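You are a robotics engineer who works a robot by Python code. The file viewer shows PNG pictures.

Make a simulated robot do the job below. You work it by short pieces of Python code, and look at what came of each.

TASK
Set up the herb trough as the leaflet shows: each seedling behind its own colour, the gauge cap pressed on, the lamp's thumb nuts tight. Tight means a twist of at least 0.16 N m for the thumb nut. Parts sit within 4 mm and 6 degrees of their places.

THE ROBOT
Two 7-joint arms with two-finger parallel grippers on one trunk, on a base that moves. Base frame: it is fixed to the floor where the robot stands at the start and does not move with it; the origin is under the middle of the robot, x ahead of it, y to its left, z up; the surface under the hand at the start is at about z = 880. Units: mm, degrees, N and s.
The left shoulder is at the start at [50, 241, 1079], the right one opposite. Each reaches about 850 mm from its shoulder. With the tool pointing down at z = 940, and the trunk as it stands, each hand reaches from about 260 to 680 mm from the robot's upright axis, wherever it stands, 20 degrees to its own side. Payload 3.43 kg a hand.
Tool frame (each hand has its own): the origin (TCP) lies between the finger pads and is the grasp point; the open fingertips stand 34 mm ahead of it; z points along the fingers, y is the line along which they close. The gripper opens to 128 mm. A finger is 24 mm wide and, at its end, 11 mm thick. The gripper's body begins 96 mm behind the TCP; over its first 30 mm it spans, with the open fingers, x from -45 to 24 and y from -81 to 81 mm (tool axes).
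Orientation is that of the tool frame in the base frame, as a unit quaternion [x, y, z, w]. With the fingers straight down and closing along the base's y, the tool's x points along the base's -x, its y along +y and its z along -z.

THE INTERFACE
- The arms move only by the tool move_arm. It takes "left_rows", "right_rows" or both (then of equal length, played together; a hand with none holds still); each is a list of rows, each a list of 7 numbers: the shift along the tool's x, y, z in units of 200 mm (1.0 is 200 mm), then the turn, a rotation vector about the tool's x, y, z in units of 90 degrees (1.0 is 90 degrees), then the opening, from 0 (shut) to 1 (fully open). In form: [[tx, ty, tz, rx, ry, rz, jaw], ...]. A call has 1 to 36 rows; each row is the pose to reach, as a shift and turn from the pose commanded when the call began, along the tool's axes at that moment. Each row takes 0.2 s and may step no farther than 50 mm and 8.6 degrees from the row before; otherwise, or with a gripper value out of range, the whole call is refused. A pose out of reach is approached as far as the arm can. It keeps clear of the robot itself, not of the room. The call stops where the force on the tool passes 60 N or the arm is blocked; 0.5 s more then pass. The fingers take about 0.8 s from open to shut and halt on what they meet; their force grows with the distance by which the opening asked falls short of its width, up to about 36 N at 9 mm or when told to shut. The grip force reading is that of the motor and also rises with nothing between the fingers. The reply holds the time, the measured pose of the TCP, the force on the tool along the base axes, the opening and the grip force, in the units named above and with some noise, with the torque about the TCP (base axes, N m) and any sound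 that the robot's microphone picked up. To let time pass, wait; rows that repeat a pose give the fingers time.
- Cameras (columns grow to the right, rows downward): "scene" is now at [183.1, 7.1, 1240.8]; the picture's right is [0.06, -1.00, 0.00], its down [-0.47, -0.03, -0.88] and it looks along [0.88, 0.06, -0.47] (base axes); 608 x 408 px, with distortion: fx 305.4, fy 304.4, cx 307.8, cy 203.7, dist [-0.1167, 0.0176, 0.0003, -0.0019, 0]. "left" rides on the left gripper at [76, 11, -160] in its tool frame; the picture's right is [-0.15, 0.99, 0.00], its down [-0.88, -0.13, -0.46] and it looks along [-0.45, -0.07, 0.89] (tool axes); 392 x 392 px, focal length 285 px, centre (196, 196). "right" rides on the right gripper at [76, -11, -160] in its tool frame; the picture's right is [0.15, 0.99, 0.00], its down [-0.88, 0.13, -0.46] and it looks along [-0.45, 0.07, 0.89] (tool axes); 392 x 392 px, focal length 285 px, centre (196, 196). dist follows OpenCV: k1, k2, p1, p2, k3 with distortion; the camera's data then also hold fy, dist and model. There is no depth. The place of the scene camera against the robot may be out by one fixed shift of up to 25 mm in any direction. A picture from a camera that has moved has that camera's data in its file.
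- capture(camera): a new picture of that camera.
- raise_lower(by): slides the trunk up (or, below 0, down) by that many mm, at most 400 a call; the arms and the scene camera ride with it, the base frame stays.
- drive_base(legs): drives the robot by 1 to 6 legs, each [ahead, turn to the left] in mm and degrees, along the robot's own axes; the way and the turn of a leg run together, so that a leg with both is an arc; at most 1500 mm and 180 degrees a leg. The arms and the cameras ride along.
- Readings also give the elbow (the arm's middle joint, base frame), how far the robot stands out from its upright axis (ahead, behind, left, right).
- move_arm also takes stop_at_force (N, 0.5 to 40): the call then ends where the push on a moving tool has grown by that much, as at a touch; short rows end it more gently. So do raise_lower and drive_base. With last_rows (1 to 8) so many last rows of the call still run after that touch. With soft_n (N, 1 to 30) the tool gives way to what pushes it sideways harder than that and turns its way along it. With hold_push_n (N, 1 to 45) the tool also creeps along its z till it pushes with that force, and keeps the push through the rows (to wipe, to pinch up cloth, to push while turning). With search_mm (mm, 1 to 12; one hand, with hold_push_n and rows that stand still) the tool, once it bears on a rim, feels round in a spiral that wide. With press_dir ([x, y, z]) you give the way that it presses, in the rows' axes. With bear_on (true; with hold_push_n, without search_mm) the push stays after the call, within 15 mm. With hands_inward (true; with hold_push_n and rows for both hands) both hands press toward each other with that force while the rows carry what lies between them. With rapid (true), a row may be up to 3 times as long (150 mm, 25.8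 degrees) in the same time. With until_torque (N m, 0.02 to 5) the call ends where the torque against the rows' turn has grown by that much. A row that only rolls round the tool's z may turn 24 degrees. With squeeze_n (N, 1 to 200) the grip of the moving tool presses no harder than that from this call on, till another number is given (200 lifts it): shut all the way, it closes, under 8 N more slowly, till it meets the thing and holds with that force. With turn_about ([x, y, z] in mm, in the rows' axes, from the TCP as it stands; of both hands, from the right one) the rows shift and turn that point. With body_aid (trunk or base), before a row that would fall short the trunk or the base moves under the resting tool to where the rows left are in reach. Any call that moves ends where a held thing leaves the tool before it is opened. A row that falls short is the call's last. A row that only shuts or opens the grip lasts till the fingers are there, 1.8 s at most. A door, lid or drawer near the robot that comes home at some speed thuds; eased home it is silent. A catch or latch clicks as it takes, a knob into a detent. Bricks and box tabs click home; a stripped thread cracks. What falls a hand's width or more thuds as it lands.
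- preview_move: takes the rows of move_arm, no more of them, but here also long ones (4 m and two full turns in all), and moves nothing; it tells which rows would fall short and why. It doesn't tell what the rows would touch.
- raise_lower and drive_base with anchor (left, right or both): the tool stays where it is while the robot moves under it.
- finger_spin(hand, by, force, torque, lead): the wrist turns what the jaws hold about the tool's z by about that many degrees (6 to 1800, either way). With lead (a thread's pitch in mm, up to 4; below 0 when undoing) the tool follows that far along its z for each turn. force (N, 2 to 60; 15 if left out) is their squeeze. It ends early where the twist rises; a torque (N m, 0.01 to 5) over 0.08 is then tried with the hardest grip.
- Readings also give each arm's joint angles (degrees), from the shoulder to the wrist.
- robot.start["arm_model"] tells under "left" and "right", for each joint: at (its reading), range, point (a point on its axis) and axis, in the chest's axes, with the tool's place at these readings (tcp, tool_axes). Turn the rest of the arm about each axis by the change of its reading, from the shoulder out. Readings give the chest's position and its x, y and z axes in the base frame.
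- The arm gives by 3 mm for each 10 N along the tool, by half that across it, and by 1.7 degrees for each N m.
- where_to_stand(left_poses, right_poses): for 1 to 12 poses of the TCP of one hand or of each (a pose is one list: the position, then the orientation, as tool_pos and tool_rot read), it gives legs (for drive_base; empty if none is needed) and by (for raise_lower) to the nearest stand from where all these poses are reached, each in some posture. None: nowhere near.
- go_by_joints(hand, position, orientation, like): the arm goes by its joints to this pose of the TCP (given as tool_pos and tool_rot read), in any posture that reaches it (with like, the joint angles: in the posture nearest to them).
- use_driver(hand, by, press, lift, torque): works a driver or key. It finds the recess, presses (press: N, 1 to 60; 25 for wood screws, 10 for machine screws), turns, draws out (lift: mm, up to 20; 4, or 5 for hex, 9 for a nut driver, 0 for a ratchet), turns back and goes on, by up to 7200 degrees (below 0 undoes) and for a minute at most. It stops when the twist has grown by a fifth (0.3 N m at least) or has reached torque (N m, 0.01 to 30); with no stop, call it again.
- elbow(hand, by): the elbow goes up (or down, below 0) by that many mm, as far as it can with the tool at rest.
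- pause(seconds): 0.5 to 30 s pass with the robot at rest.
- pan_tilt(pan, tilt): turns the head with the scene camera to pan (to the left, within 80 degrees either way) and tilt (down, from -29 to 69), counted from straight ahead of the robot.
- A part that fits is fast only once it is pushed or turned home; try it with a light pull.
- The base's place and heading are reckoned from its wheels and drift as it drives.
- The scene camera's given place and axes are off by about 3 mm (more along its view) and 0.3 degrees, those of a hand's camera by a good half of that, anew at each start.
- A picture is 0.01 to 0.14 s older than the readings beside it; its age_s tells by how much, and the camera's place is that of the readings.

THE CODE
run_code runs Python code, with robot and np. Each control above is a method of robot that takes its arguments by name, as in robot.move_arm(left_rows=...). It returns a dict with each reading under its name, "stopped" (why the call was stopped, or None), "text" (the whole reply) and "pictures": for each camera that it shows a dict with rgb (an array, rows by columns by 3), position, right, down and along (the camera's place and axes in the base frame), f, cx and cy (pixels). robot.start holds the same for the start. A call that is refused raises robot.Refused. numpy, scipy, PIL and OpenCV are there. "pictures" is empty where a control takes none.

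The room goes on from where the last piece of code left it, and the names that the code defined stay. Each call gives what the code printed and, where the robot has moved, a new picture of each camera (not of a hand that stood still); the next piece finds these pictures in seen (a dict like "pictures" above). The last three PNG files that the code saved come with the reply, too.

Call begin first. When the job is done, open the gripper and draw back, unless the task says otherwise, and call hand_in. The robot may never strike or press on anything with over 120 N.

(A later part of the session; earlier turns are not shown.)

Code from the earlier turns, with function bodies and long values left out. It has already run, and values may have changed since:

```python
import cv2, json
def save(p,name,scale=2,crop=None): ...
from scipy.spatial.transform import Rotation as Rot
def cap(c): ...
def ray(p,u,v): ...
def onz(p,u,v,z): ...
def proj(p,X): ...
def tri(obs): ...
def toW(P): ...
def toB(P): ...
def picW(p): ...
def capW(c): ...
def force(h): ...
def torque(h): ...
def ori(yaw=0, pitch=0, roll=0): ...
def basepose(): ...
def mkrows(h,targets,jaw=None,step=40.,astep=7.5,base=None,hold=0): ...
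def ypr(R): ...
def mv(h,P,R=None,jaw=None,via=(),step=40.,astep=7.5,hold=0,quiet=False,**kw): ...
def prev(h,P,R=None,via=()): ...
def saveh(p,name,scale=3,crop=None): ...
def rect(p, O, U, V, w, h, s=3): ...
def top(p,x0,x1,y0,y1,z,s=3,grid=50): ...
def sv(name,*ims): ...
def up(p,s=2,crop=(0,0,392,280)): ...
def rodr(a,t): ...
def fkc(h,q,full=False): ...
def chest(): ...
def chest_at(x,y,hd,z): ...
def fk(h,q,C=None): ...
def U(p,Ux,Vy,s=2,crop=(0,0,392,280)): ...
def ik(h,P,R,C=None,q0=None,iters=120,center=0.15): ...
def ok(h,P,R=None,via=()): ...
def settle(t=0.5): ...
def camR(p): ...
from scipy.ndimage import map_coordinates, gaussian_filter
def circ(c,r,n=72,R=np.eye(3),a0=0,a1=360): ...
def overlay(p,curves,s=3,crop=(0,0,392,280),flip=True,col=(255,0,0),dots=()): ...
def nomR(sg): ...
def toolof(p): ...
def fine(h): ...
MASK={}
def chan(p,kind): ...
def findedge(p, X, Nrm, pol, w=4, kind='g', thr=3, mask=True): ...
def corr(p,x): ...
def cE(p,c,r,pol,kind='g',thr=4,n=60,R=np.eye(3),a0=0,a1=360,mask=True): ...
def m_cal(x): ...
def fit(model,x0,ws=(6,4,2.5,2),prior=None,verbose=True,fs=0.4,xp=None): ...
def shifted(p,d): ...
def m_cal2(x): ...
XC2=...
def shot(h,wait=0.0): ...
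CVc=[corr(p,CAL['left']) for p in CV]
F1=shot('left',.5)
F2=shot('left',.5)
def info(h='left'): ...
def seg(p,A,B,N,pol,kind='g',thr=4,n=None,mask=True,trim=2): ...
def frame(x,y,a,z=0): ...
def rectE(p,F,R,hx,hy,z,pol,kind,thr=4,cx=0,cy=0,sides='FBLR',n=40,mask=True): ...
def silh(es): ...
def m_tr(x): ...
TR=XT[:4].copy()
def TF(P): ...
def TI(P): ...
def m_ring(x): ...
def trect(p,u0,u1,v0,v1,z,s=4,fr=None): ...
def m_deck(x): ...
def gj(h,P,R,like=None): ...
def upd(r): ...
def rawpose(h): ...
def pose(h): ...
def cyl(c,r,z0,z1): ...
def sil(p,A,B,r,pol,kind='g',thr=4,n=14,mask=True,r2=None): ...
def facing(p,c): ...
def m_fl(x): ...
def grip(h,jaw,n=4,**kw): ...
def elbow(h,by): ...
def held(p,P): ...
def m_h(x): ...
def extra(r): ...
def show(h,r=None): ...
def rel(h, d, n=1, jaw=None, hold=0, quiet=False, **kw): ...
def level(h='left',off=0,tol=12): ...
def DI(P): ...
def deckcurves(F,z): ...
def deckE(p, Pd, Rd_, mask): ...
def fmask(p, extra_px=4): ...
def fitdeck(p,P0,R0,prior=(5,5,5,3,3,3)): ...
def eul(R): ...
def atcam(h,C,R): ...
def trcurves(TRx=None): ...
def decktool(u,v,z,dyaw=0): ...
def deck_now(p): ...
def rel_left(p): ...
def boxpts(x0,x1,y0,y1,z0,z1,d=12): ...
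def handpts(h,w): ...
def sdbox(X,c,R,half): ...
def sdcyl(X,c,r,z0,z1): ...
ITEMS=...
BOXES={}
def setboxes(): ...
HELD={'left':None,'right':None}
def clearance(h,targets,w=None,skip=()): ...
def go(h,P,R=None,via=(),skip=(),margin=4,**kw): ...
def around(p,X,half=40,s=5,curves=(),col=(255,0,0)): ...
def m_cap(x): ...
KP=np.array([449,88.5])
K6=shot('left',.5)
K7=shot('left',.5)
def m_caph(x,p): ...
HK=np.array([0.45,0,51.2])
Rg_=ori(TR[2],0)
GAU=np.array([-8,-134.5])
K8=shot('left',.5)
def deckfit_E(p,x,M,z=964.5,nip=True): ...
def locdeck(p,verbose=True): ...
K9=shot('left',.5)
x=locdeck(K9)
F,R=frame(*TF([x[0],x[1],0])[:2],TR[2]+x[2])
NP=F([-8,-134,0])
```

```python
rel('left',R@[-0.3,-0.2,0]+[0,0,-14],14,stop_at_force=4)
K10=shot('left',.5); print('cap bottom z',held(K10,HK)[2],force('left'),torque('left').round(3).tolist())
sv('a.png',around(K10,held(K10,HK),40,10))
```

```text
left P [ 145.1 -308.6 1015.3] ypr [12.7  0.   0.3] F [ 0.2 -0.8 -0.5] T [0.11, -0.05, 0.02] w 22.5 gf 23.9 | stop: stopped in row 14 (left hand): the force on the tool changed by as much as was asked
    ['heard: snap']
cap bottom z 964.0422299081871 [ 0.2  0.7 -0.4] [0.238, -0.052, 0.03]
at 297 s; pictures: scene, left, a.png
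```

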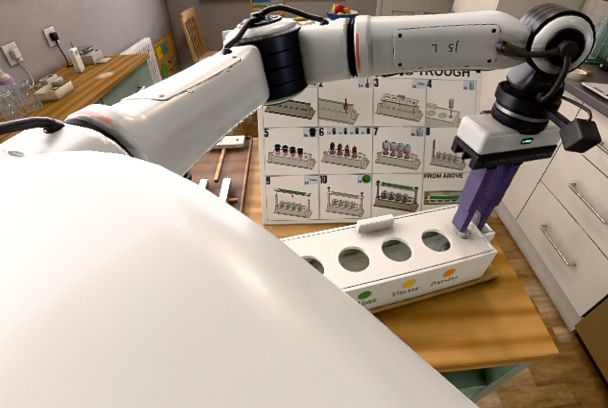

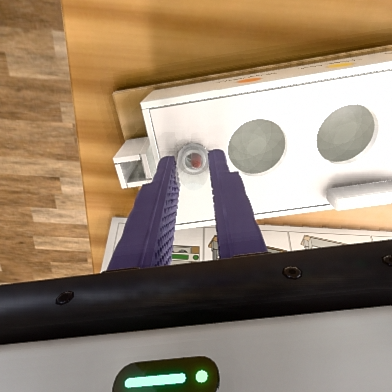

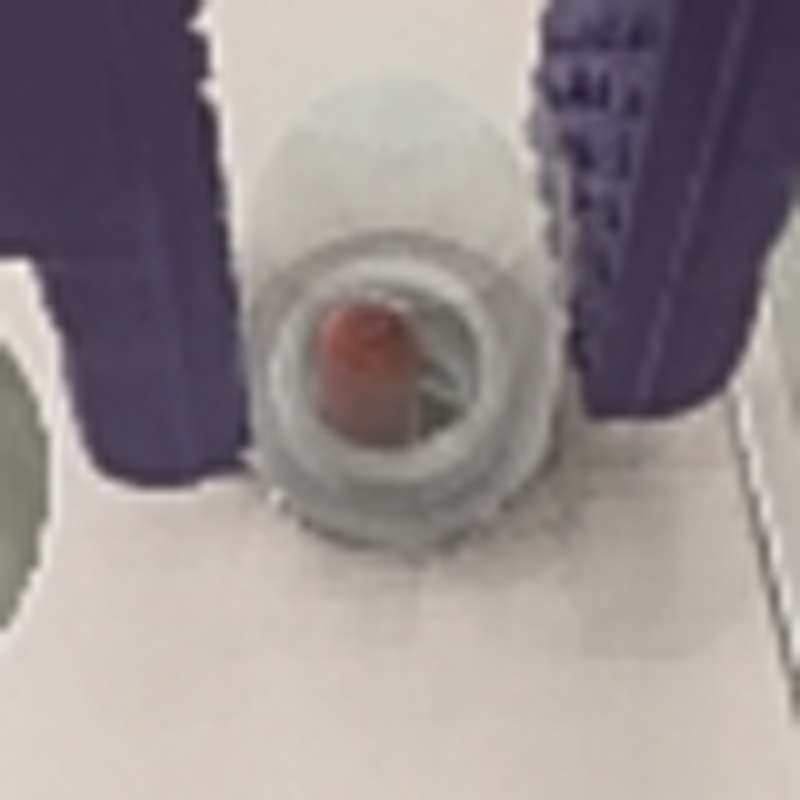

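```python
rel('left',[0,0,-4],4,hold=3); P,R_=pose('left'); print('z',(P+R_@HK)[2])
rel('left',[0,0,4],2,hold=1)
grip('left',0.32,4,squeeze_n=200); HELD['left']=None
rel('left',[0,0,65],5); grip('left',1.0,3)
K11=shot('left',.5)
ITEMS['gcap']=[*NP[:2],13,964,1010]
sv('a.png',around(K11,NP+[0,0,985],50,7,[circ(NP+[0,0,964.5],12.5),circ(NP+[0,0,1009.5],10.4)]),around(shot('scene'),NP+[-15,0,985],35,10))
```

```text
left P [ 143.9 -309.6 1015.2] ypr [12.3  0.1  0.2] F [0.4 1.8 7.8] T [0.29, 0.01, 0.03] w 22.5 gf 23.6 | stop: None
z 964.0143526861734
left P [ 143.8 -309.9 1015.3] ypr [12.2  0.1  0.2] F [0.1 1.3 0. ] T [0.2, -0.03, 0.0] w 22.5 gf 24.3 | stop: None
left P [ 145.  -309.1 1015.4] ypr [12.3  0.1  0.1] F [ 0.5  0.4 -0.8] T [-0.0, 0.03, 0.0] w 40.9 gf 0.1 | stop: None
left P [ 145.5 -309.7 1080.2] ypr [12.2  0.1  0.1] F [-0.4 -0.5 -0.4] T [0.01, 0.03, 0.02] w 40.9 gf 0.1 | stop: None
left P [ 145.2 -310.1 1080.3] ypr [12.2  0.1  0.1] F [ 0.2 -0.1  0.8] T [0.01, -0.01, -0.01] w 128.1 gf 0.1 | stop: None
at 304 s; pictures: scene, left, a.png
```

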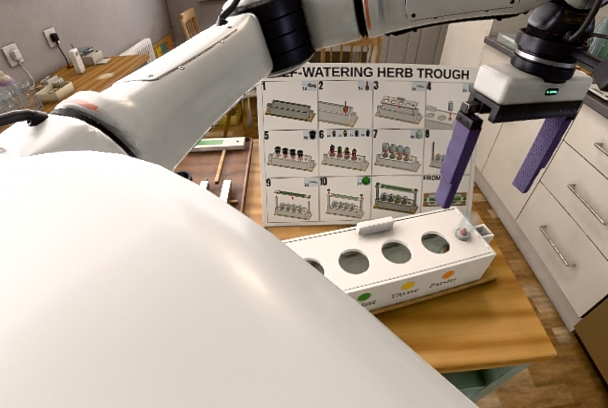

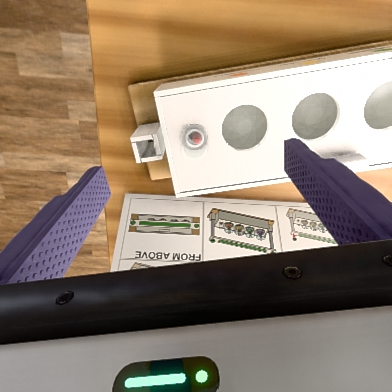

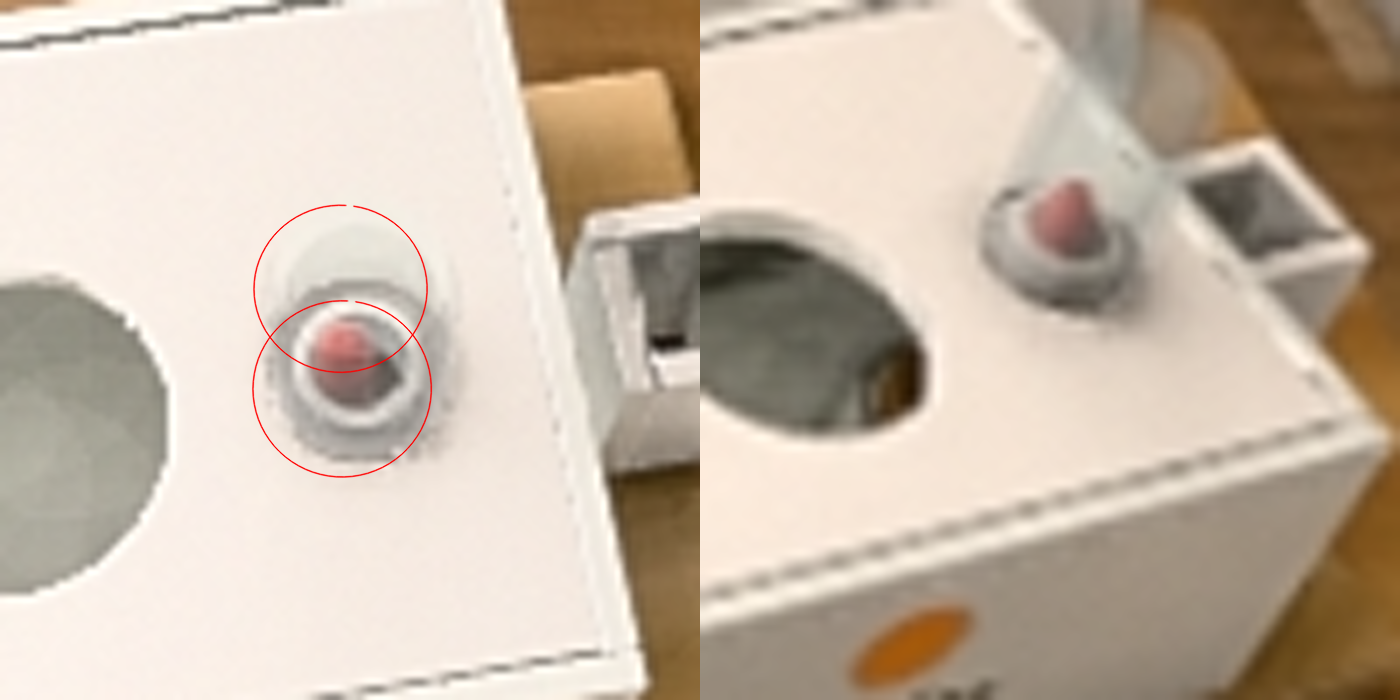

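```python
sv('a.png',around(CVc[7],[328,357,915],45,6),around(CVc[7],[273,277,925],55,5),around(CVc[7],[331,279,920],55,5))
sv('b.png',around(F1,[328,357,915],55,5),around(F1,[279,468,920],55,5),around(CVc[11],[328,357,915],50,5))
```

```text
at 304 s; pictures: a.png, b.png
```

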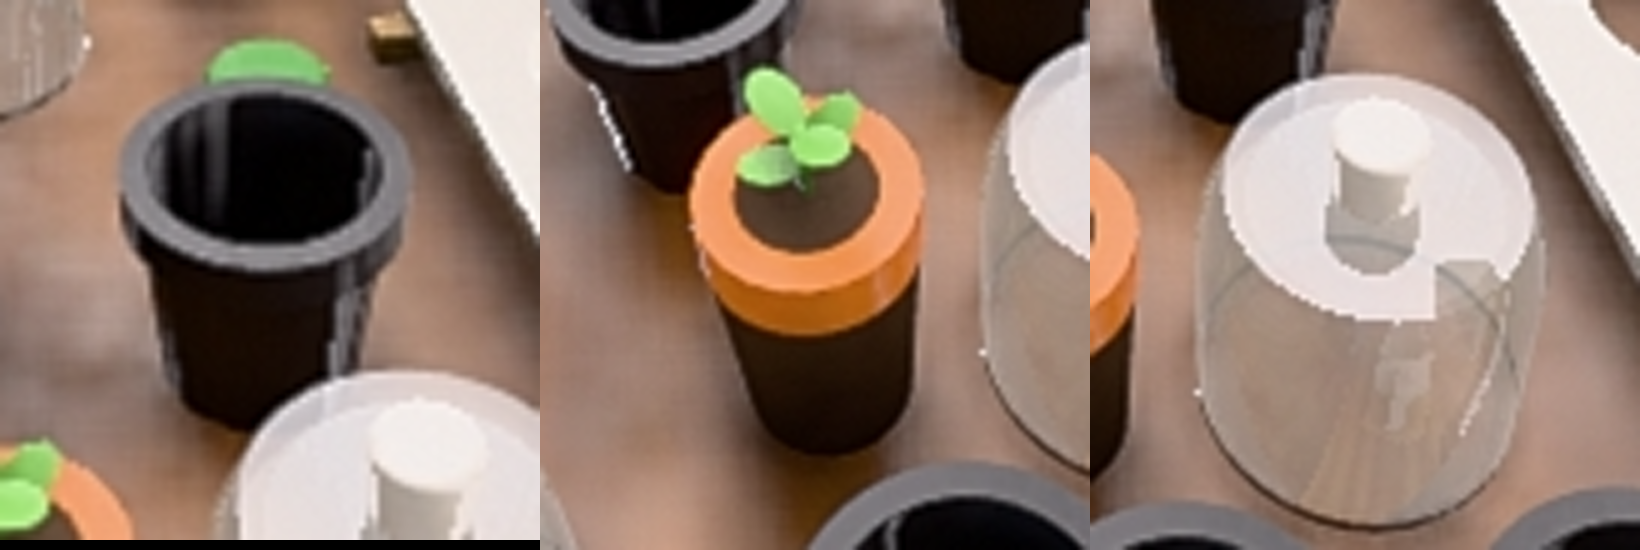

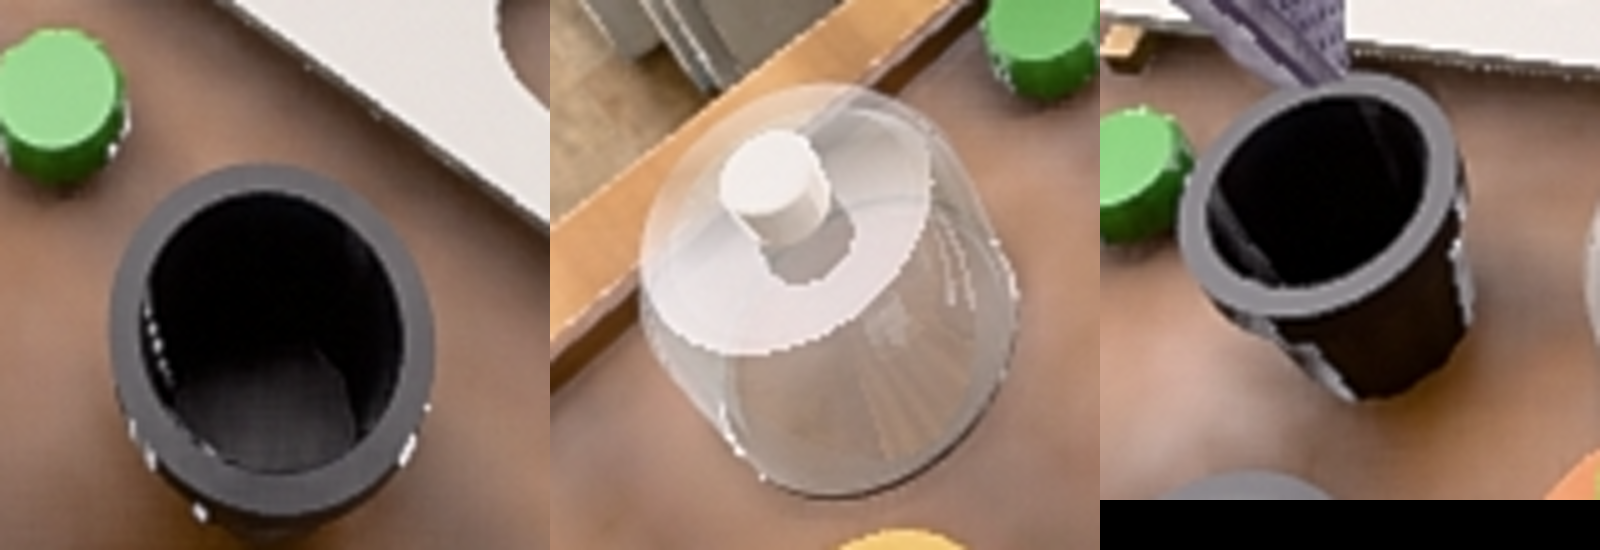

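```python
def to_tray(z=1060,yaw=None,**kw):
    R=None if yaw is None else ori(yaw,0)
    level(); go('left',[195,-40,z],R,quiet=True,**kw)
    level(); go('left',[235,110,z],None,quiet=True,via=[([200,30,z],None)],**kw)
def to_trough(z=1060,yaw=None,**kw):
    R=None if yaw is None else ori(yaw,0)
    go('left',[240,130,z],R,quiet=True,**kw); level()
    go('left',[200,10,z],None,quiet=True,**kw); level()
to_tray(1070,60)
go('left',[230,380,1050],ori(75,0)); info(); V1=shot('left',.5)
go('left',[215,440,1040],ori(150,0)); info(); V2=shot('left',.5)
go('left',[230,400,1040],ori(225,0)); info(); V3=shot('left',.5)
ic=[circ([v[0],v[1],947 if v[2]==19 else (888 if v[2]==29 else v[4])],v[2]) for v in ITEMS.values()]
sv('a.png',overlay(V1,ic,2),overlay(V2,ic,2)); sv('b.png',overlay(V3,ic,2))
```

```text
left P [ 229.3  380.4 1051.1] ypr [75.3  0.   0.2] F [0.7 0.6 0.4] T [0.02, -0.01, 0.02] w 128.1 gf 0.0 | stop: None
  q [80.3, 143.2, -73.7, 99.9, -80.5, 98.9, -94.2] elbow [ -62.9  416.1 1236.3]
left P [ 215.6  438.7 1039.9] ypr [150.1  -0.2   0.2] F [-0.4 -0.   0. ] T [-0.02, 0.01, 0.01] w 128.1 gf 0.1 | stop: None
  q [80.6, 146.5, -78.4, 92.4, -81.7, 96.1, -30.8] elbow [ -84.1  418.7 1240.1]
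left P [ 229.3  398.7 1040.4] ypr [-134.5   -0.    -0.2] F [-0.4 -0.1 -0.4] T [0.0, -0.01, 0.01] w 128.1 gf 0.0 | stop: None
  q [73.2, 144.9, -77.6, 97.0, -76.2, 91.0, 51.2] elbow [ -69.1  408.4 1269.5]
at 318 s; pictures: scene, left, a.png, b.png
```

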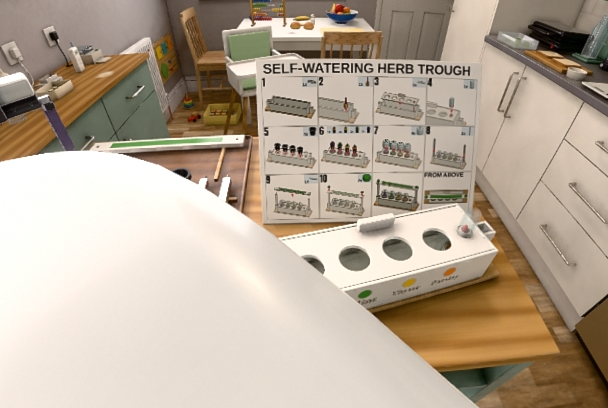

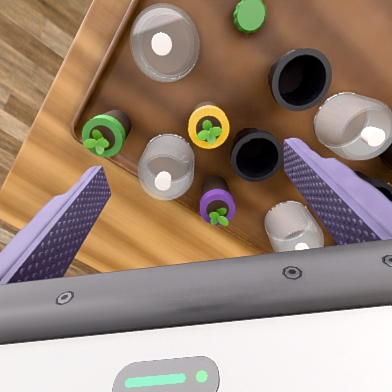

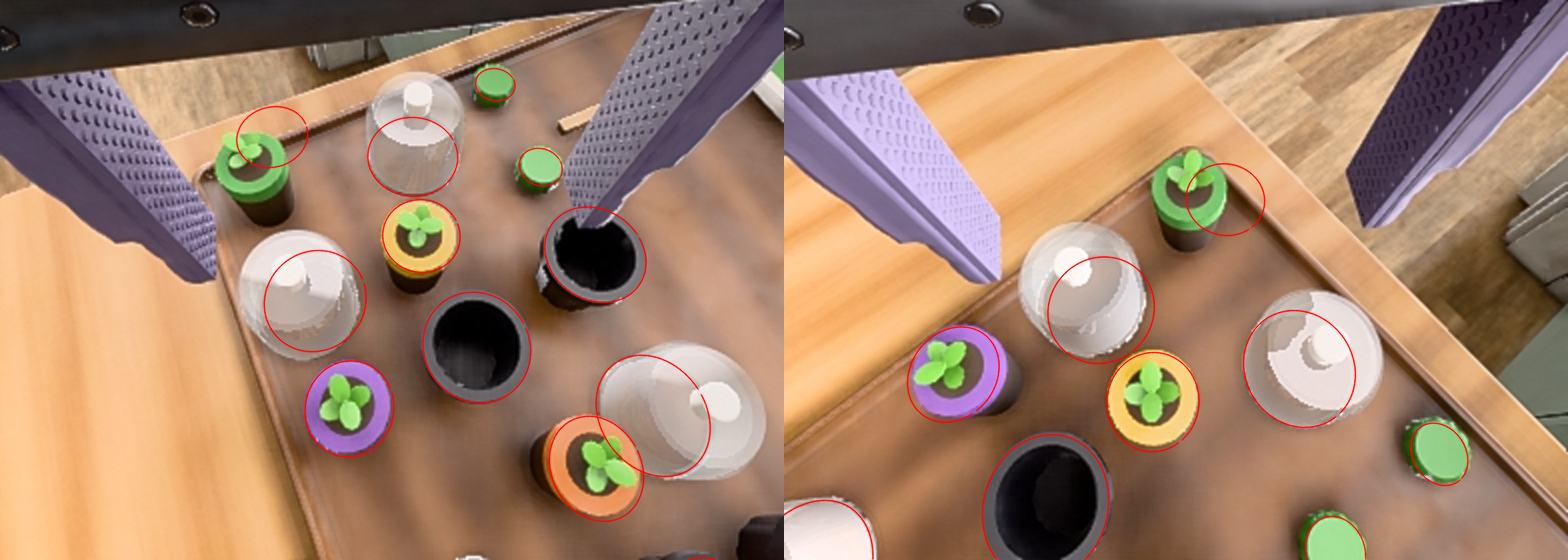

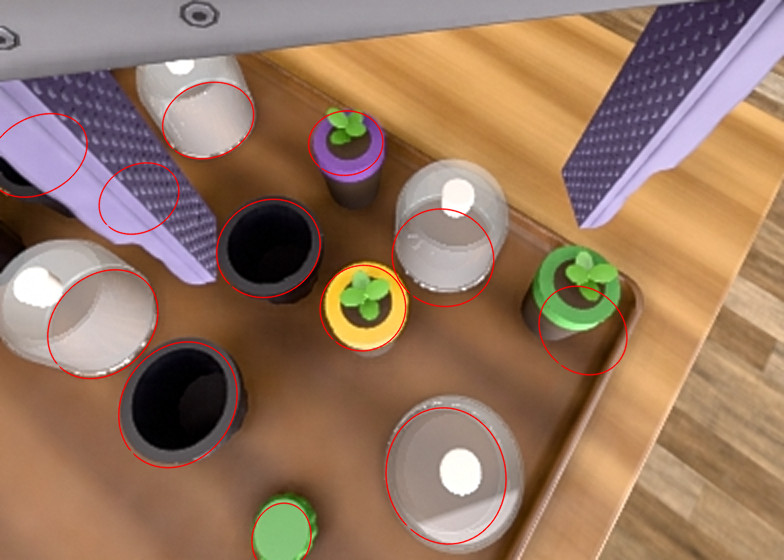

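```python
_chan=chan
def chan(p,kind):
    key='_'+kind
    if key not in p and kind in('orange','yellow','purple','green'):
        im=p['rgb'].astype(np.float32); r,g,b=im[...,0],im[...,1],im[...,2]
        a={'orange':r-b*1.0-0.3*g,'yellow':(r+g)/2-b,'purple':b-g,'green':g-r}[kind]
        p[key]=gaussian_filter(a,0.6)
    return _chan(p,kind)
def seedE(p,c,r,zt,hc,col,M=True):
    a=facing(p,[*c,zt]); return [cE(p,[*c,zt],r,-1,col,5,24,a0=a+95,a1=a+265,mask=M),cE(p,[*c,zt-hc],r,-1,col,5,24,a0=a-75,a1=a+75,mask=M)]
def vis(p,X,m=25):
    uv=proj(p,X)[0]; return m<uv[0]<392-m and m<uv[1]<260 and MASK['left'][int(uv[1]),int(uv[0])]>0
print(*tri([U(V1,252,163),U(V2,1189,186),U(V3,576,286)]),*tri([U(V1,291,271),U(V2,1072,262),U(V3,457,198)]),*tri([U(V1,418,95),U(V2,1330,346),U(V3,460,472)]))
ALLV=CVc+[F1,F2,V1,V2,V3]
SE={'orange':[273.5,277],'yellow':[250,397],'purple':[189,338],'green':list(tri([U(V1,252,163),U(V2,1189,186),U(V3,576,286)])[0][:2])}
for col,c in SE.items():
    vs=[p for p in ALLV if vis(p,[*c,945])]
    for p in vs: chan(p,col)
    x=fit(lambda x:[e for p in vs for e in seedE(p,x[:2],x[2],x[3],x[4],col)],np.r_[c,19,947,10],ws=(4,3,2),prior=[5,5,2,3,3]); print(col,len(vs),x.round(1)); SE[col]=x[:2]
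vs=[p for p in CVc]
def m(x):
    o=[]
    for k,p in enumerate(CVc):
        p=shifted(p,XC2[20+3*k:23+3*k])
        for i in range(4):
            c=XC2[8+3*i:11+3*i]; a=facing(p,c)
            o+=[cE(p,c,x[0],1,'rb',4,20,a0=a+100,a1=a+260)]
            o+=sil(p,c-[0,0,14],c-[0,0,44],x[1],1,'rb',4,r2=x[2],n=8)
    return o
for p in CVc: chan(p,'rb')
print(fit(m,[25.5,21,18],ws=(3,2)))
```

```text
[184.9 469.1 947.3] [1.0, 1.3, 0.4] [184.7 402.7 955.9] [1.5, 1.4, 0.1] [279.6 466.5 957.5] [0.2, 0.7, 0.9]
n 550 med 0.49 inl 0.71
orange 12 [273.8 277.6  19.4 944.8   9.1]
n 391 med 0.39 inl 0.69
yellow 9 [248.8 397.4  18.5 947.5  12.5]
n 333 med 0.34 inl 0.83
purple 8 [187.9 339.2  18.5 945.7  12.4]
n 208 med 0.29 inl 0.75
green 5 [184.3 469.7  18.3 947.2  11.7]
code36:6: RuntimeWarning: invalid value encountered in sqrt
  N=s*t*np.sqrt(1-(r/D)**2)+v*r/D
code25:34: RuntimeWarning: invalid value encountered in cast
  if M is not None: good&=M[E[:,1].round().astype(int).clip(0,H-1),E[:,0].round().astype(int).clip(0,W_-1)]>0
n 1208 med 0.21 inl 0.83
[25.4 25.5 19.2]
at 318 s; pictures: none, as the robot has not moved
```

```python
for col,c in SE.items(): ITEMS[col][:2]=list(c)
ITEMS['dome4'][:2]=[184.7,402.7]; ITEMS['dome3'][:2]=[279.5,467]
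def clear_at(h,P,R,w,skip=()):
    X=handpts(h,w)@R.T+P; d={}
    for n,(c,Rb,half) in BOXES.items(): d[n]=sdbox(X,c,Rb,half).min()
    for n,v in ITEMS.items(): d[n]=sdcyl(X,np.array(v[:2]),*v[2:]).min()
    n=min((k for k in d if k not in skip),key=d.get); return round(float(d[n]),1),n
def yawscan(name,ztip,w):
    c=ITEMS[name][:2]
    print(name,[(y,*clear_at('left',np.r_[c,ztip+34],ori(y,0),w,(name,))) for y in range(20,200,15)])
for n in('cupA','cupB','cupC','cupD'): yawscan(n,930,62)
```

```text
cupA [(20, -12.9, 'yellow'), (35, -3.8, 'orange'), (50, 4.6, 'orange'), (65, -0.4, 'purple'), (80, -5.3, 'purple'), (95, -4.2, 'purple'), (110, -4.5, 'purple'), (125, 5.5, 'purple'), (140, 8.7, 'yellow'), (155, -3.3, 'yellow'), (170, -13.0, 'yellow'), (185, -11.3, 'yellow')]
cupB [(20, -1.9, 'dome1'), (35, 5.1, 'dome1'), (50, 16.9, 'dome1'), (65, 14.7, 'cupA'), (80, 8.9, 'cupA'), (95, 9.4, 'cupA'), (110, 9.4, 'cupA'), (125, 9.0, 'cupA'), (140, 12.2, 'dome1'), (155, 1.6, 'dome1'), (170, -2.3, 'dome1'), (185, -1.0, 'dome1')]
cupC [(20, 0.4, 'orange'), (35, 2.5, 'orange'), (50, -2.6, 'cupD'), (65, -7.0, 'cupD'), (80, -6.6, 'cupD'), (95, -7.0, 'cupD'), (110, -5.6, 'cupD'), (125, 3.6, 'cupD'), (140, 2.7, 'dome1'), (155, 3.0, 'dome1'), (170, 1.5, 'orange'), (185, 1.1, 'orange')]
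cupD [(20, -0.4, 'dome1'), (35, 1.0, 'dome1'), (50, -2.6, 'cupC'), (65, -7.0, 'cupC'), (80, -6.6, 'cupC'), (95, -7.0, 'cupC'), (110, -5.6, 'cupC'), (125, 3.6, 'cupC'), (140, 13.7, 'cupC'), (155, 9.2, 'dome1'), (170, 0.5, 'dome1'), (185, -0.1, 'dome1')]
at 318 s; pictures: none, as the robot has not moved
```

```python
CUPZ=936.8
def loccup(p,c,z=CUPZ,free=False):
    M=fmask(p); chan(p,'g')
    if free:
        return fit(lambda x:[cE(p,x,20.34,1,'g',3,72,mask=M)],[*c,z],ws=(4,2.5,1.5),prior=[5,5,2])
    return np.r_[fit(lambda x:[cE(p,[*x,z],20.34,1,'g',3,72,mask=M)],c,ws=(4,2.5,1.5),prior=[5,5]),z]
def pick_round(name,yaw,loc,ztip,wopen,sq,zhover,lift=1075,zin=1050):
    c=np.array(ITEMS[name][:2]); R=ori(yaw,0)
    go('left',np.r_[c,zin],R,jaw=wopen/128,quiet=True,squeeze_n=200,astep=8,step=35)
    go('left',np.r_[c,zhover+34],R,quiet=True,step=20,hold=1,margin=1)
    p=shot('left',.5); X=loc(p,c); print(name,'seen at',X,'shift',X[:2]-c,'w',p['w']); info()
    assert fit.inl>0.6 and np.linalg.norm(X[:2]-c)<4.5
    r=go('left',np.r_[X[:2],ztip+34],R,skip=(name,),step=5,stop_at_force=4,margin=0.5)
    assert not r['stopped']
    q=shot('left'); X=loc(q,X[:2]); d=R.T@(X-q['tool'][0]); print('offset in tool',d)
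    if np.linalg.norm(d[:2])>1.2:
        rel('left',R@[d[0],d[1],0],1,hold=1,quiet=True); q=shot('left'); X=loc(q,X[:2]); print('offset in tool',R.T@(X-q['tool'][0]))
    grip('left',0.0,3,squeeze_n=sq)
    g=shot('left'); 
    return X,g,[p,q,g]
X,g,ps=pick_round('cupB',52,loccup,930,62,12,950)
rel('left',[0,0,12],3); rel('left',[0,0,60],4); h=shot('left',.5)
HC=g['tool'][1].T@(X-g['tool'][0]); Xh=loccup(h,held(h,HC)[:2],held(h,HC)[2],True); print(HC,h['tool'][1].T@(Xh-h['tool'][0]))
sv('a.png',*[around(p,held(p,[0,0,35]),65,4,[circ(c,20.34)]) for p,c in zip(ps[1:]+[h],[X,X,Xh])])
```

```text
n 71 med 0.13 inl 0.85
cupB seen at [328.4 356.5 936.8] shift [ 0.4 -0.5] w 61.9
  q [80.7, 125.3, -83.2, 85.0, -84.7, 89.2, -115.7] elbow [  29.2  397.2 1216.7]
   near {'dome1': 18.3, 'yellow': 19.2}
left P [326.4 355.2 964.4] ypr [51.9 -0.1  0. ] F [ 0.4 -0.9 -0.3] T [0.03, -0.01, 0.01] w 61.9 gf 0.0 | stop: None
n 71 med 0.19 inl 0.92
offset in tool [-0.4 -0.  27.6]
left P [326.3 355.3 964.4] ypr [51.9 -0.1  0. ] F [-0.3 -0.1 -0.3] T [-0.05, 0.01, 0.03] w 50.1 gf 10.4 | stop: None
left P [327.6 355.3 976.5] ypr [51.9 -0.2  0.1] F [-0.2 -0.4 -0.2] T [-0.02, -0.0, 0.0] w 50.1 gf 10.4 | stop: None
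left P [ 327.4  356.9 1036.9] ypr [51.9 -0.1  0. ] F [-0.9  0.3  0.4] T [0.01, -0.04, -0.01] w 50.1 gf 10.3 | stop: None
n 64 med 0.12 inl 0.95
[-0.4 -0.1 27.6] [-0.  -0.1 26.7]
at 331 s; pictures: scene, left, a.png
```

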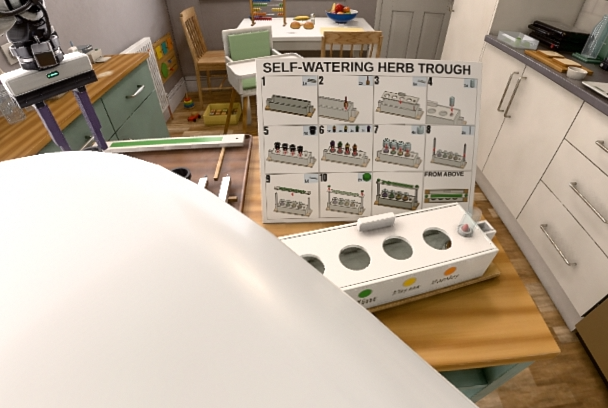

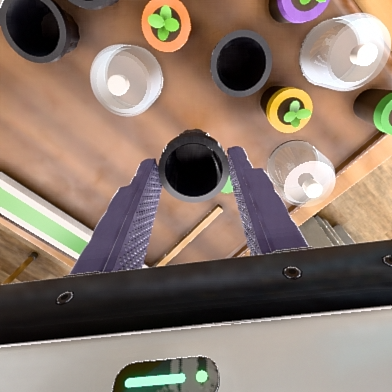

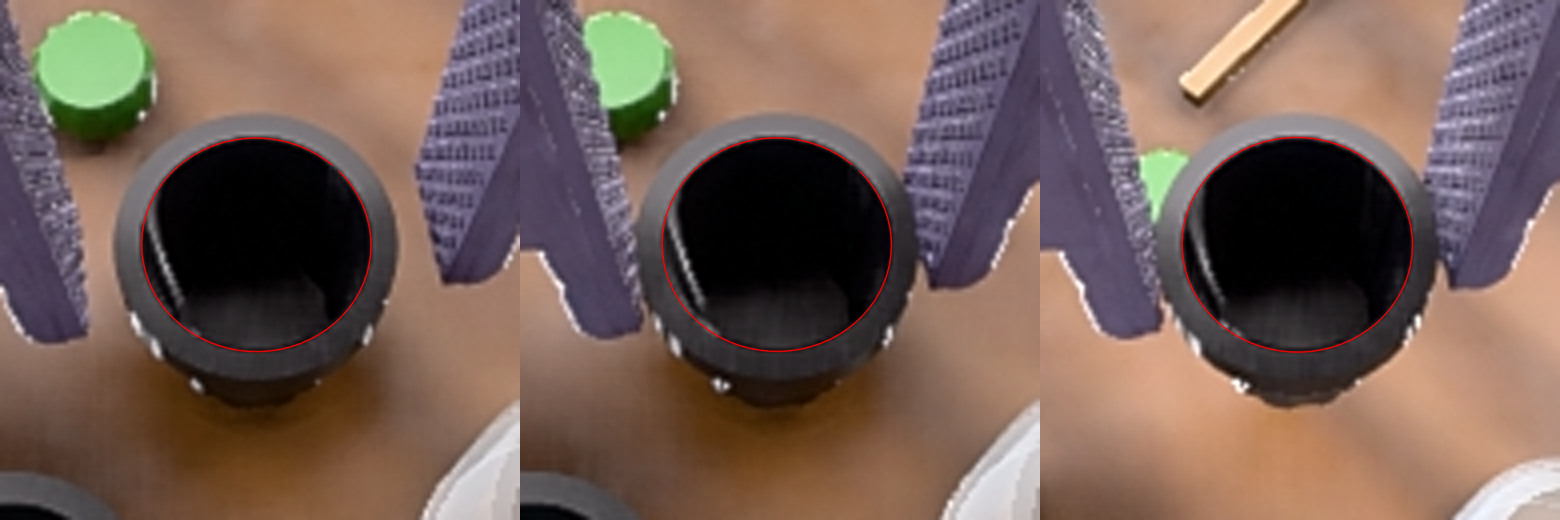

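```python
def hole(i,x=(0,0,0),z=0):
    F,R=frame(*TF([x[0],x[1],0])[:2],TR[2]+x[2]); return F([-8,119.7-68*i,z])
def deckfit_E(p,x,M,z=964.5,holes=(0,1,2,3)):
    z=z+(x[3] if len(x)>3 else 0)
    F,R=frame(*TF([x[0],x[1],0])[:2],TR[2]+x[2]); o=[]
    for i in range(4):
        if i in FILLED:
            o.append(cE(p,F([-8,119.7-68*i,z+RIMH]),25.4,1,'g',8,30,a0=facing(p,F([-8,119.7-68*i,z]))+100,a1=facing(p,F([-8,119.7-68*i,z]))+260,mask=M)) if USECUPS else None
            continue
        c=F([-8,119.7-68*i,z]); a=facing(p,c)
        o.append(cE(p,c,22.5,1,'g',3,30,a0=a-90,a1=a+90,mask=M))
    o+=silh(rectE(p,F,R,55.6,165.28,z+0.8,-1,'b',8,n=80,mask=M))
    return o
FILLED=set(); RIMH=9; USECUPS=False
def hmask(p,pts):
    M=fmask(p).copy(); cv2.fillConvexPoly(M,cv2.convexHull(proj(p,held(p,pts)).round().astype(np.int32)),0); return cv2.erode(M,np.ones((3,3),np.uint8))
def locdeck(p,verbose=True):
    chan(p,'b'); M=fmask(p) if HELD['left'] is None else hmask(p,HELD['left'])
    return fit(lambda x:deckfit_E(p,x,M),[0,0,0,0],ws=(5,3,1.5),prior=[5,5,.3,1],verbose=verbose)
def cylpts(r,z0,z1,r1=None):
    r1=r if r1 is None else r1
    return np.vstack([circ([0,0,z0+(z1-z0)*t],r+(r1-r)*t,24) for t in np.linspace(0,1,6)])
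ITEMS.pop('cupB'); HC=np.array([-0.2,0,27.2]); HELD['left']=cylpts(25.5,27,77,18.5)
Rh=ori(53,0)
to_trough(1080,53)
go('left',hole(3,z=1080),Rh,quiet=True)
go('left',hole(3,z=964.5+49+14)-Rh@HC,Rh,step=20); C1=shot('left',.5)
x=locdeck(C1); print(x.round(2).tolist(),'cup-hole',held(C1,HC)-hole(3,x))
sv('a.png',overlay(C1,[circ(hole(i,x,964.5+x[3]),22.5) for i in range(4)]+[circ(held(C1,HC),20.34)],3))
```

```text
near {'trough': 12.2, 'gcap': 12.9}
left P [ 135.1 -259.  1055.2] ypr [53.3 -0.2 -0.5] F [ 0.2 -1.  -0.4] T [0.0, 0.0, 0.0] w 50.1 gf 10.1 | stop: None
n 169 med 0.24 inl 0.97
[1.52, 0.28, 0.0, -1.08] cup-hole [   0.5   -0.3 1028.1]
at 338 s; pictures: scene, left, a.png
```

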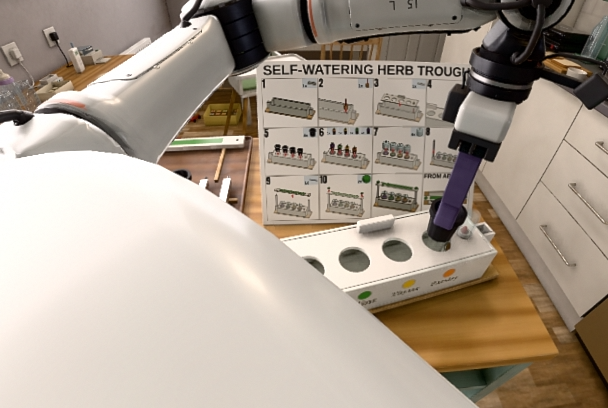

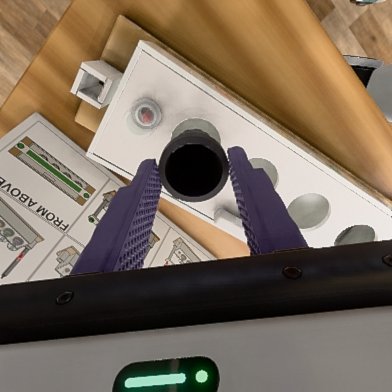

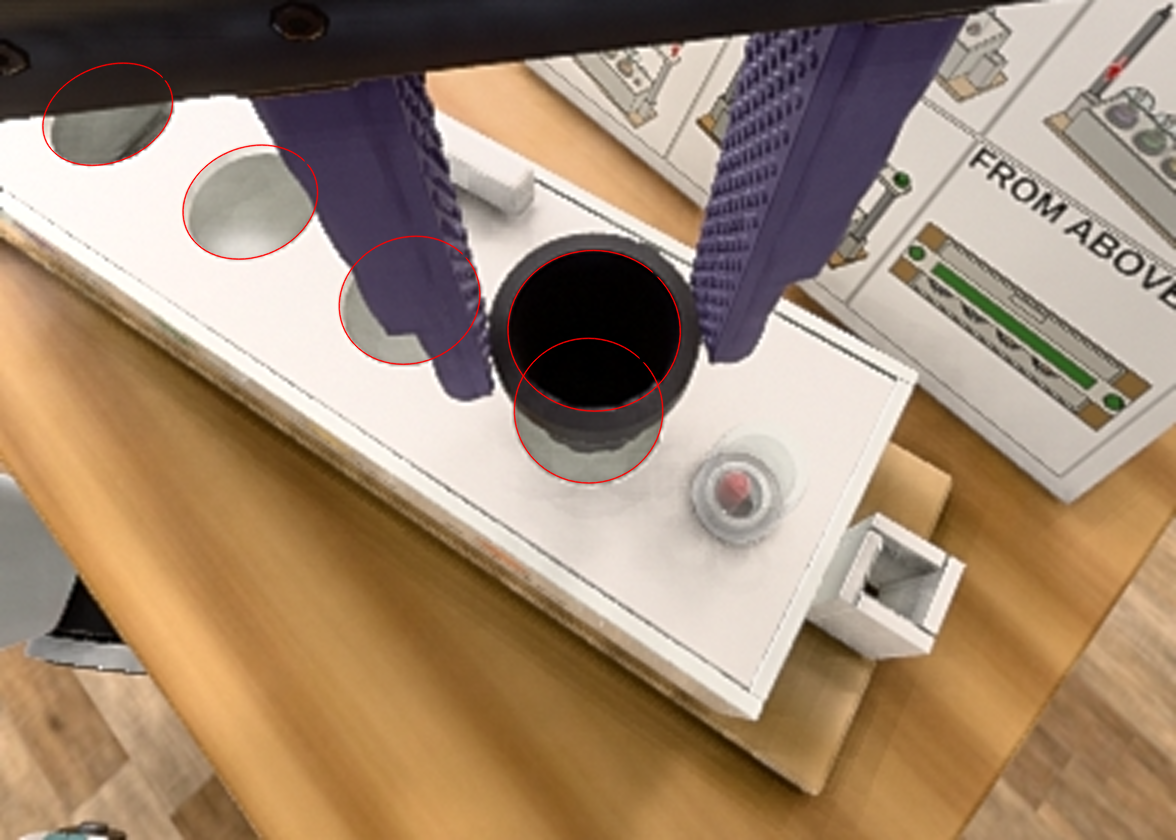

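```python
def lower_in(target_xy,H,ztop_expect,R,over=4,force=3,fast_to=12):
    # bring the held point H over target_xy, then down to first touch
    P,Rn=pose('left'); cur=P+Rn@H; d=np.r_[np.array(target_xy[:2])-cur[:2],0]
    dz=cur[2]-ztop_expect
    rv=Rot.from_matrix(Rn.T@R).as_rotvec()
    if np.linalg.norm(d)>0.4: rel('left',d,1,hold=1,quiet=True)
    r=None
    if dz>fast_to+3:
        r=rel('left',[0,0,-(dz-fast_to)],int(np.ceil((dz-fast_to)/4.5)),stop_at_force=force,quiet=True); dz=fast_to
    if r is None or not r['stopped']:
        r=rel('left',[0,0,-(dz+over)],int(np.ceil((dz+over)/1.5)),stop_at_force=force,quiet=True)
    p=shot('left',.5); print('held point z',held(p,H)[2].round(1),'F',force_('left'),'T',torque('left').round(2).tolist(),'stopped',bool(r['stopped']))
    return p
force_=force
Rh=ori(90,0)
go('left',hole(3,x,964.5+49+12)-Rh@HC,Rh,skip=('trough',)); C1=shot('left',.5); x=locdeck(C1); print(x.round(2).tolist())
C2=lower_in(hole(3,x),HC,964+9,Rh)
sv('a.png',around(C2,held(C2,HC),70,5),around(shot('scene'),hole(3,z=975),35,10))
```

```text
near {'gcap': 13.1, 'sockets': 19.7}
left P [ 132.8 -259.3 1053.1] ypr [90.  -0.2  0.3] F [ 0.5  0.2 -0.5] T [-0.04, -0.01, -0.01] w 50.1 gf 9.8 | stop: None
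n 173 med 0.13 inl 0.99
[-1.55, -0.2, 0.06, -0.35]
left P [ 132.4 -260.8 1001.8] ypr [89.7 -0.2  0.1] F [ 0.1  0.1 -0.4] T [-0.0, 0.03, 0.04] w 50.1 gf 10.8 | stop: stopped in row 10 (left hand): the force on the tool changed by as much as was asked
held point z 974.6 F [-0.7  1.2  0.1] T [-0.01, 0.01, 0.0] stopped True
at 346 s; pictures: scene, left, a.png
```

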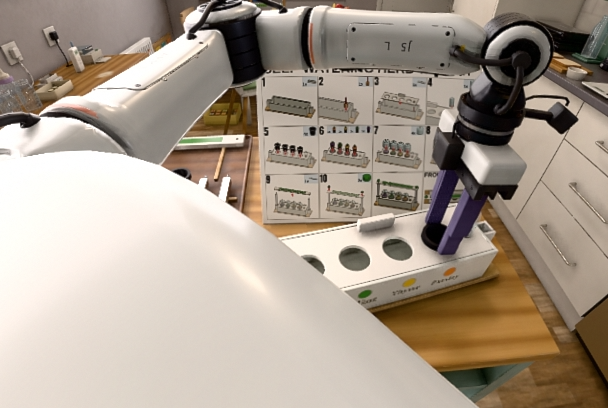

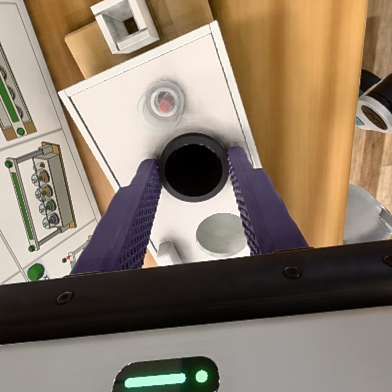

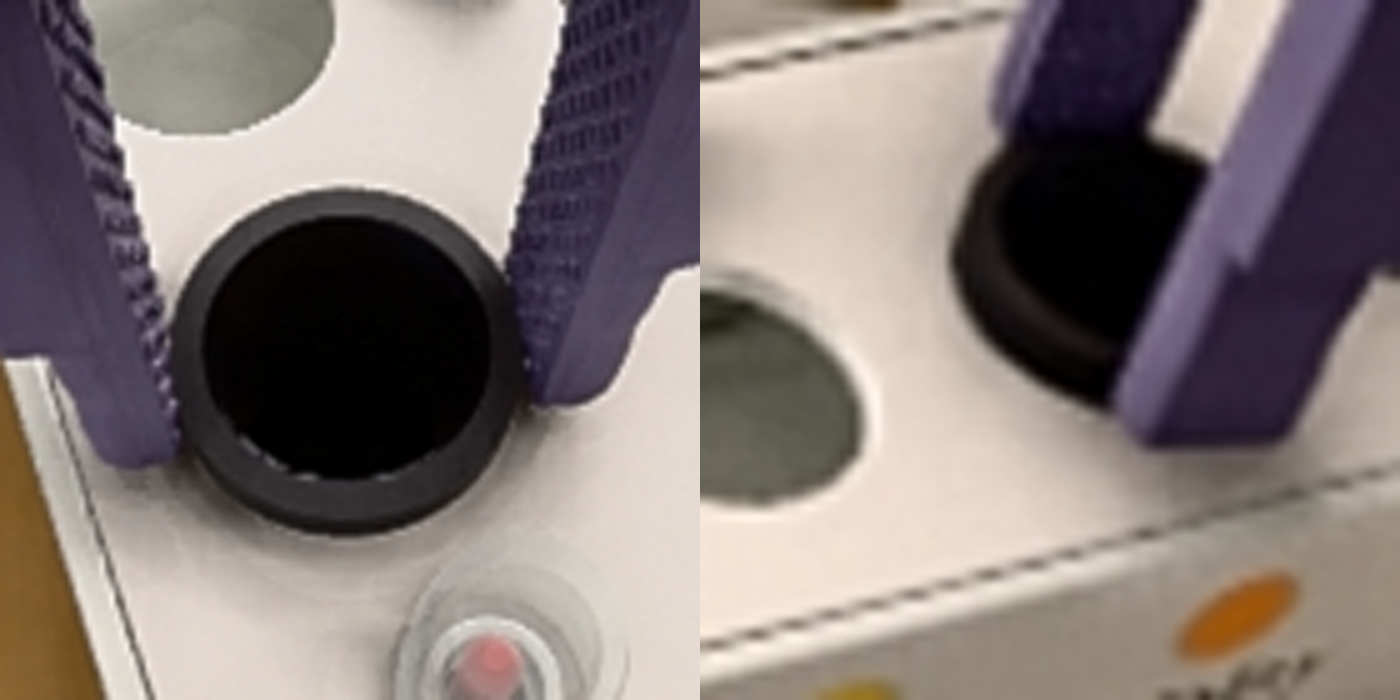

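```python
RIMH=10
def release(w,up_=70):
    grip('left',w/128,3,squeeze_n=200); HELD['left']=None
    rel('left',[0,0,15],2,quiet=True); rel('left',[0,0,up_-15],3,quiet=True)
    return shot('left',.5)
C3=release(60); FILLED.add(3); ITEMS['in3']=[*hole(3)[:2],25.5,964,975]
x=locdeck(C3); print('cup in hole',loccup(C3,hole(3,x)[:2],974.5,True)-hole(3,x))
def fetch_cup(name,yaw):
    to_tray(1075,min(yaw,110))
    X,g,ps=pick_round(name,yaw,loccup,929.5,61,12,950)
    rel('left',[0,0,12],3,quiet=True); rel('left',[0,0,100],4); h=shot('left',.5)
    H0=g['tool'][1].T@(X-g['tool'][0]); Xh=loccup(h,held(h,H0)[:2],held(h,H0)[2],True); H1=h['tool'][1].T@(Xh-h['tool'][0]); print('in hand',H0,H1)
    assert np.linalg.norm(H0-H1)<2.5 and 48<h['w']<52
    ITEMS.pop(name); HELD['left']=cylpts(25.5,27,77,18.5)
    return np.array([(H0[0]+H1[0])/2,0,(H0[2]+H1[2])/2]),h
yawscan('cupD',930,61)
HC,h=fetch_cup('cupD',140)
sv('a.png',around(C3,hole(3,z=975),70,4),around(h,held(h,HC),70,4))
```

```text
left P [ 132.5 -260.8 1001.8] ypr [89.7 -0.2  0.2] F [0. 0. 0.] T [0.03, -0.04, 0.01] w 59.8 gf 0.1 | stop: None
n 180 med 0.13 inl 0.98
n 72 med 0.12 inl 0.97
cup in hole [ -0.7   0.1 973.5]
cupD [(20, 0.1, 'dome1'), (35, 1.3, 'dome1'), (50, -2.4, 'cupC'), (65, -7.0, 'cupC'), (80, -6.1, 'cupC'), (95, -7.0, 'cupC'), (110, -5.3, 'cupC'), (125, 3.6, 'cupC'), (140, 13.7, 'cupC'), (155, 9.3, 'dome1'), (170, 0.9, 'dome1'), (185, 0.4, 'dome1')]
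n 72 med 0.11 inl 0.99
cupD seen at [347.5 201.4 936.8] shift [0.1 0.1] w 60.8
  q [66.5, 113.0, -71.2, 96.0, -81.5, 86.2, -3.6] elbow [  95.2  362.3 1237.7]
   near {'cupC': 13.4, 'post1': 19.5}
left P [347.2 201.4 964.6] ypr [140.3   0.1  -0.1] F [-0.3 -0.1 -0.2] T [-0.0, 0.01, 0.01] w 60.8 gf 0.0 | stop: None
n 72 med 0.4 inl 0.94
offset in tool [ 0.2 -0.2 27.8]
left P [347.2 201.3 964.2] ypr [140.1   0.1  -0.1] F [0.  0.5 0.3] T [-0.03, 0.01, -0.02] w 50.0 gf 10.0 | stop: None
left P [ 347.5  201.3 1075.6] ypr [140.    0.1  -0.2] F [-0.4 -0.6 -0.3] T [-0.01, 0.01, 0.01] w 50.0 gf 9.2 | stop: None
n 57 med 0.19 inl 0.82
in hand [ 0.2 -0.3 27.4] [ 0.6 -0.1 26.2]
at 363 s; pictures: scene, left, a.png
```

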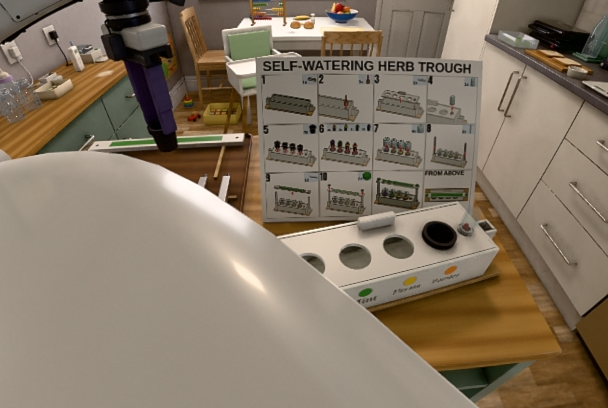

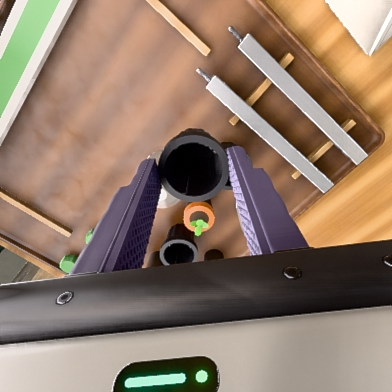

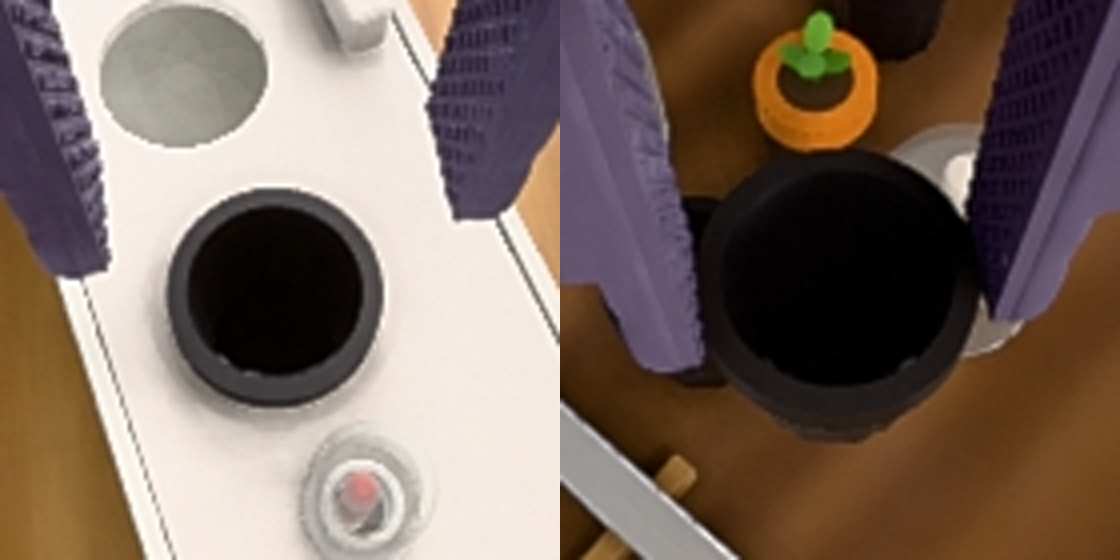

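```python
def bestyaw(P,w,skip,lo=20,hi=130,pref=60):
    s=[(min(clear_at('left',P,ori(y,0),w,skip)[0],9)-abs(y-pref)*0.01,y) for y in range(lo,hi,4)]; y=max(s)[1]
    print('yaw',y,clear_at('left',P,ori(y,0),w,skip)); return y
def put_cup(i):
    y=bestyaw(hole(i,z=1002),59,('trough','sockets')); R=ori(y,0)
    to_trough(1080,min(y+10,100))
    go('left',hole(i,z=1080),R,quiet=True)
    go('left',hole(i,z=964.5+49+13)-R@HC,R,step=20,quiet=True); p=shot('left',.5)
    x=locdeck(p); print(x.round(2).tolist(),'cup-hole',held(p,HC)-hole(i,x)); assert fit.inl>0.8 and np.abs(x[:2]).max()<4
    p=lower_in(hole(i,x),HC,974.5,R)
    assert abs(held(p,HC)[2]-974.5)<2,'not seated'
    q=release(59); FILLED.add(i); ITEMS['in%d'%i]=[*hole(i)[:2],25.5,964,975]
    x=locdeck(q); print('cup in hole',loccup(q,hole(i,x)[:2],974.5,True)-hole(i,x))
    return p,q
p,q=put_cup(2)
sv('a.png',around(p,hole(2,z=975),70,4),around(q,hole(2,z=975),70,4))
```

```text
yaw 56 (8.8, 'handle')
n 183 med 0.14 inl 0.87
[-0.51, 1.09, 0.07, -1.33] cup-hole [   1.3    1.9 1027.2]
left P [ 119.2 -191.8 1000.3] ypr [55.7 -0.4 -0. ] F [0.4 0.1 0. ] T [-0.01, -0.0, -0.03] w 50.0 gf 9.3 | stop: stopped in row 11 (left hand): the force on the tool changed by as much as was asked
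held point z 973.5 F [ 0.5 -0.  -0.7] T [-0.01, -0.0, -0.02] stopped True
left P [ 119.2 -191.9 1000.3] ypr [55.7 -0.4  0. ] F [0.5 0.3 0.3] T [0.02, 0.01, -0.01] w 59.2 gf 0.0 | stop: None
n 170 med 0.11 inl 0.99
n 72 med 0.1 inl 0.97
cup in hole [  0.8   0.5 973.7]
at 381 s; pictures: scene, left, a.png
```

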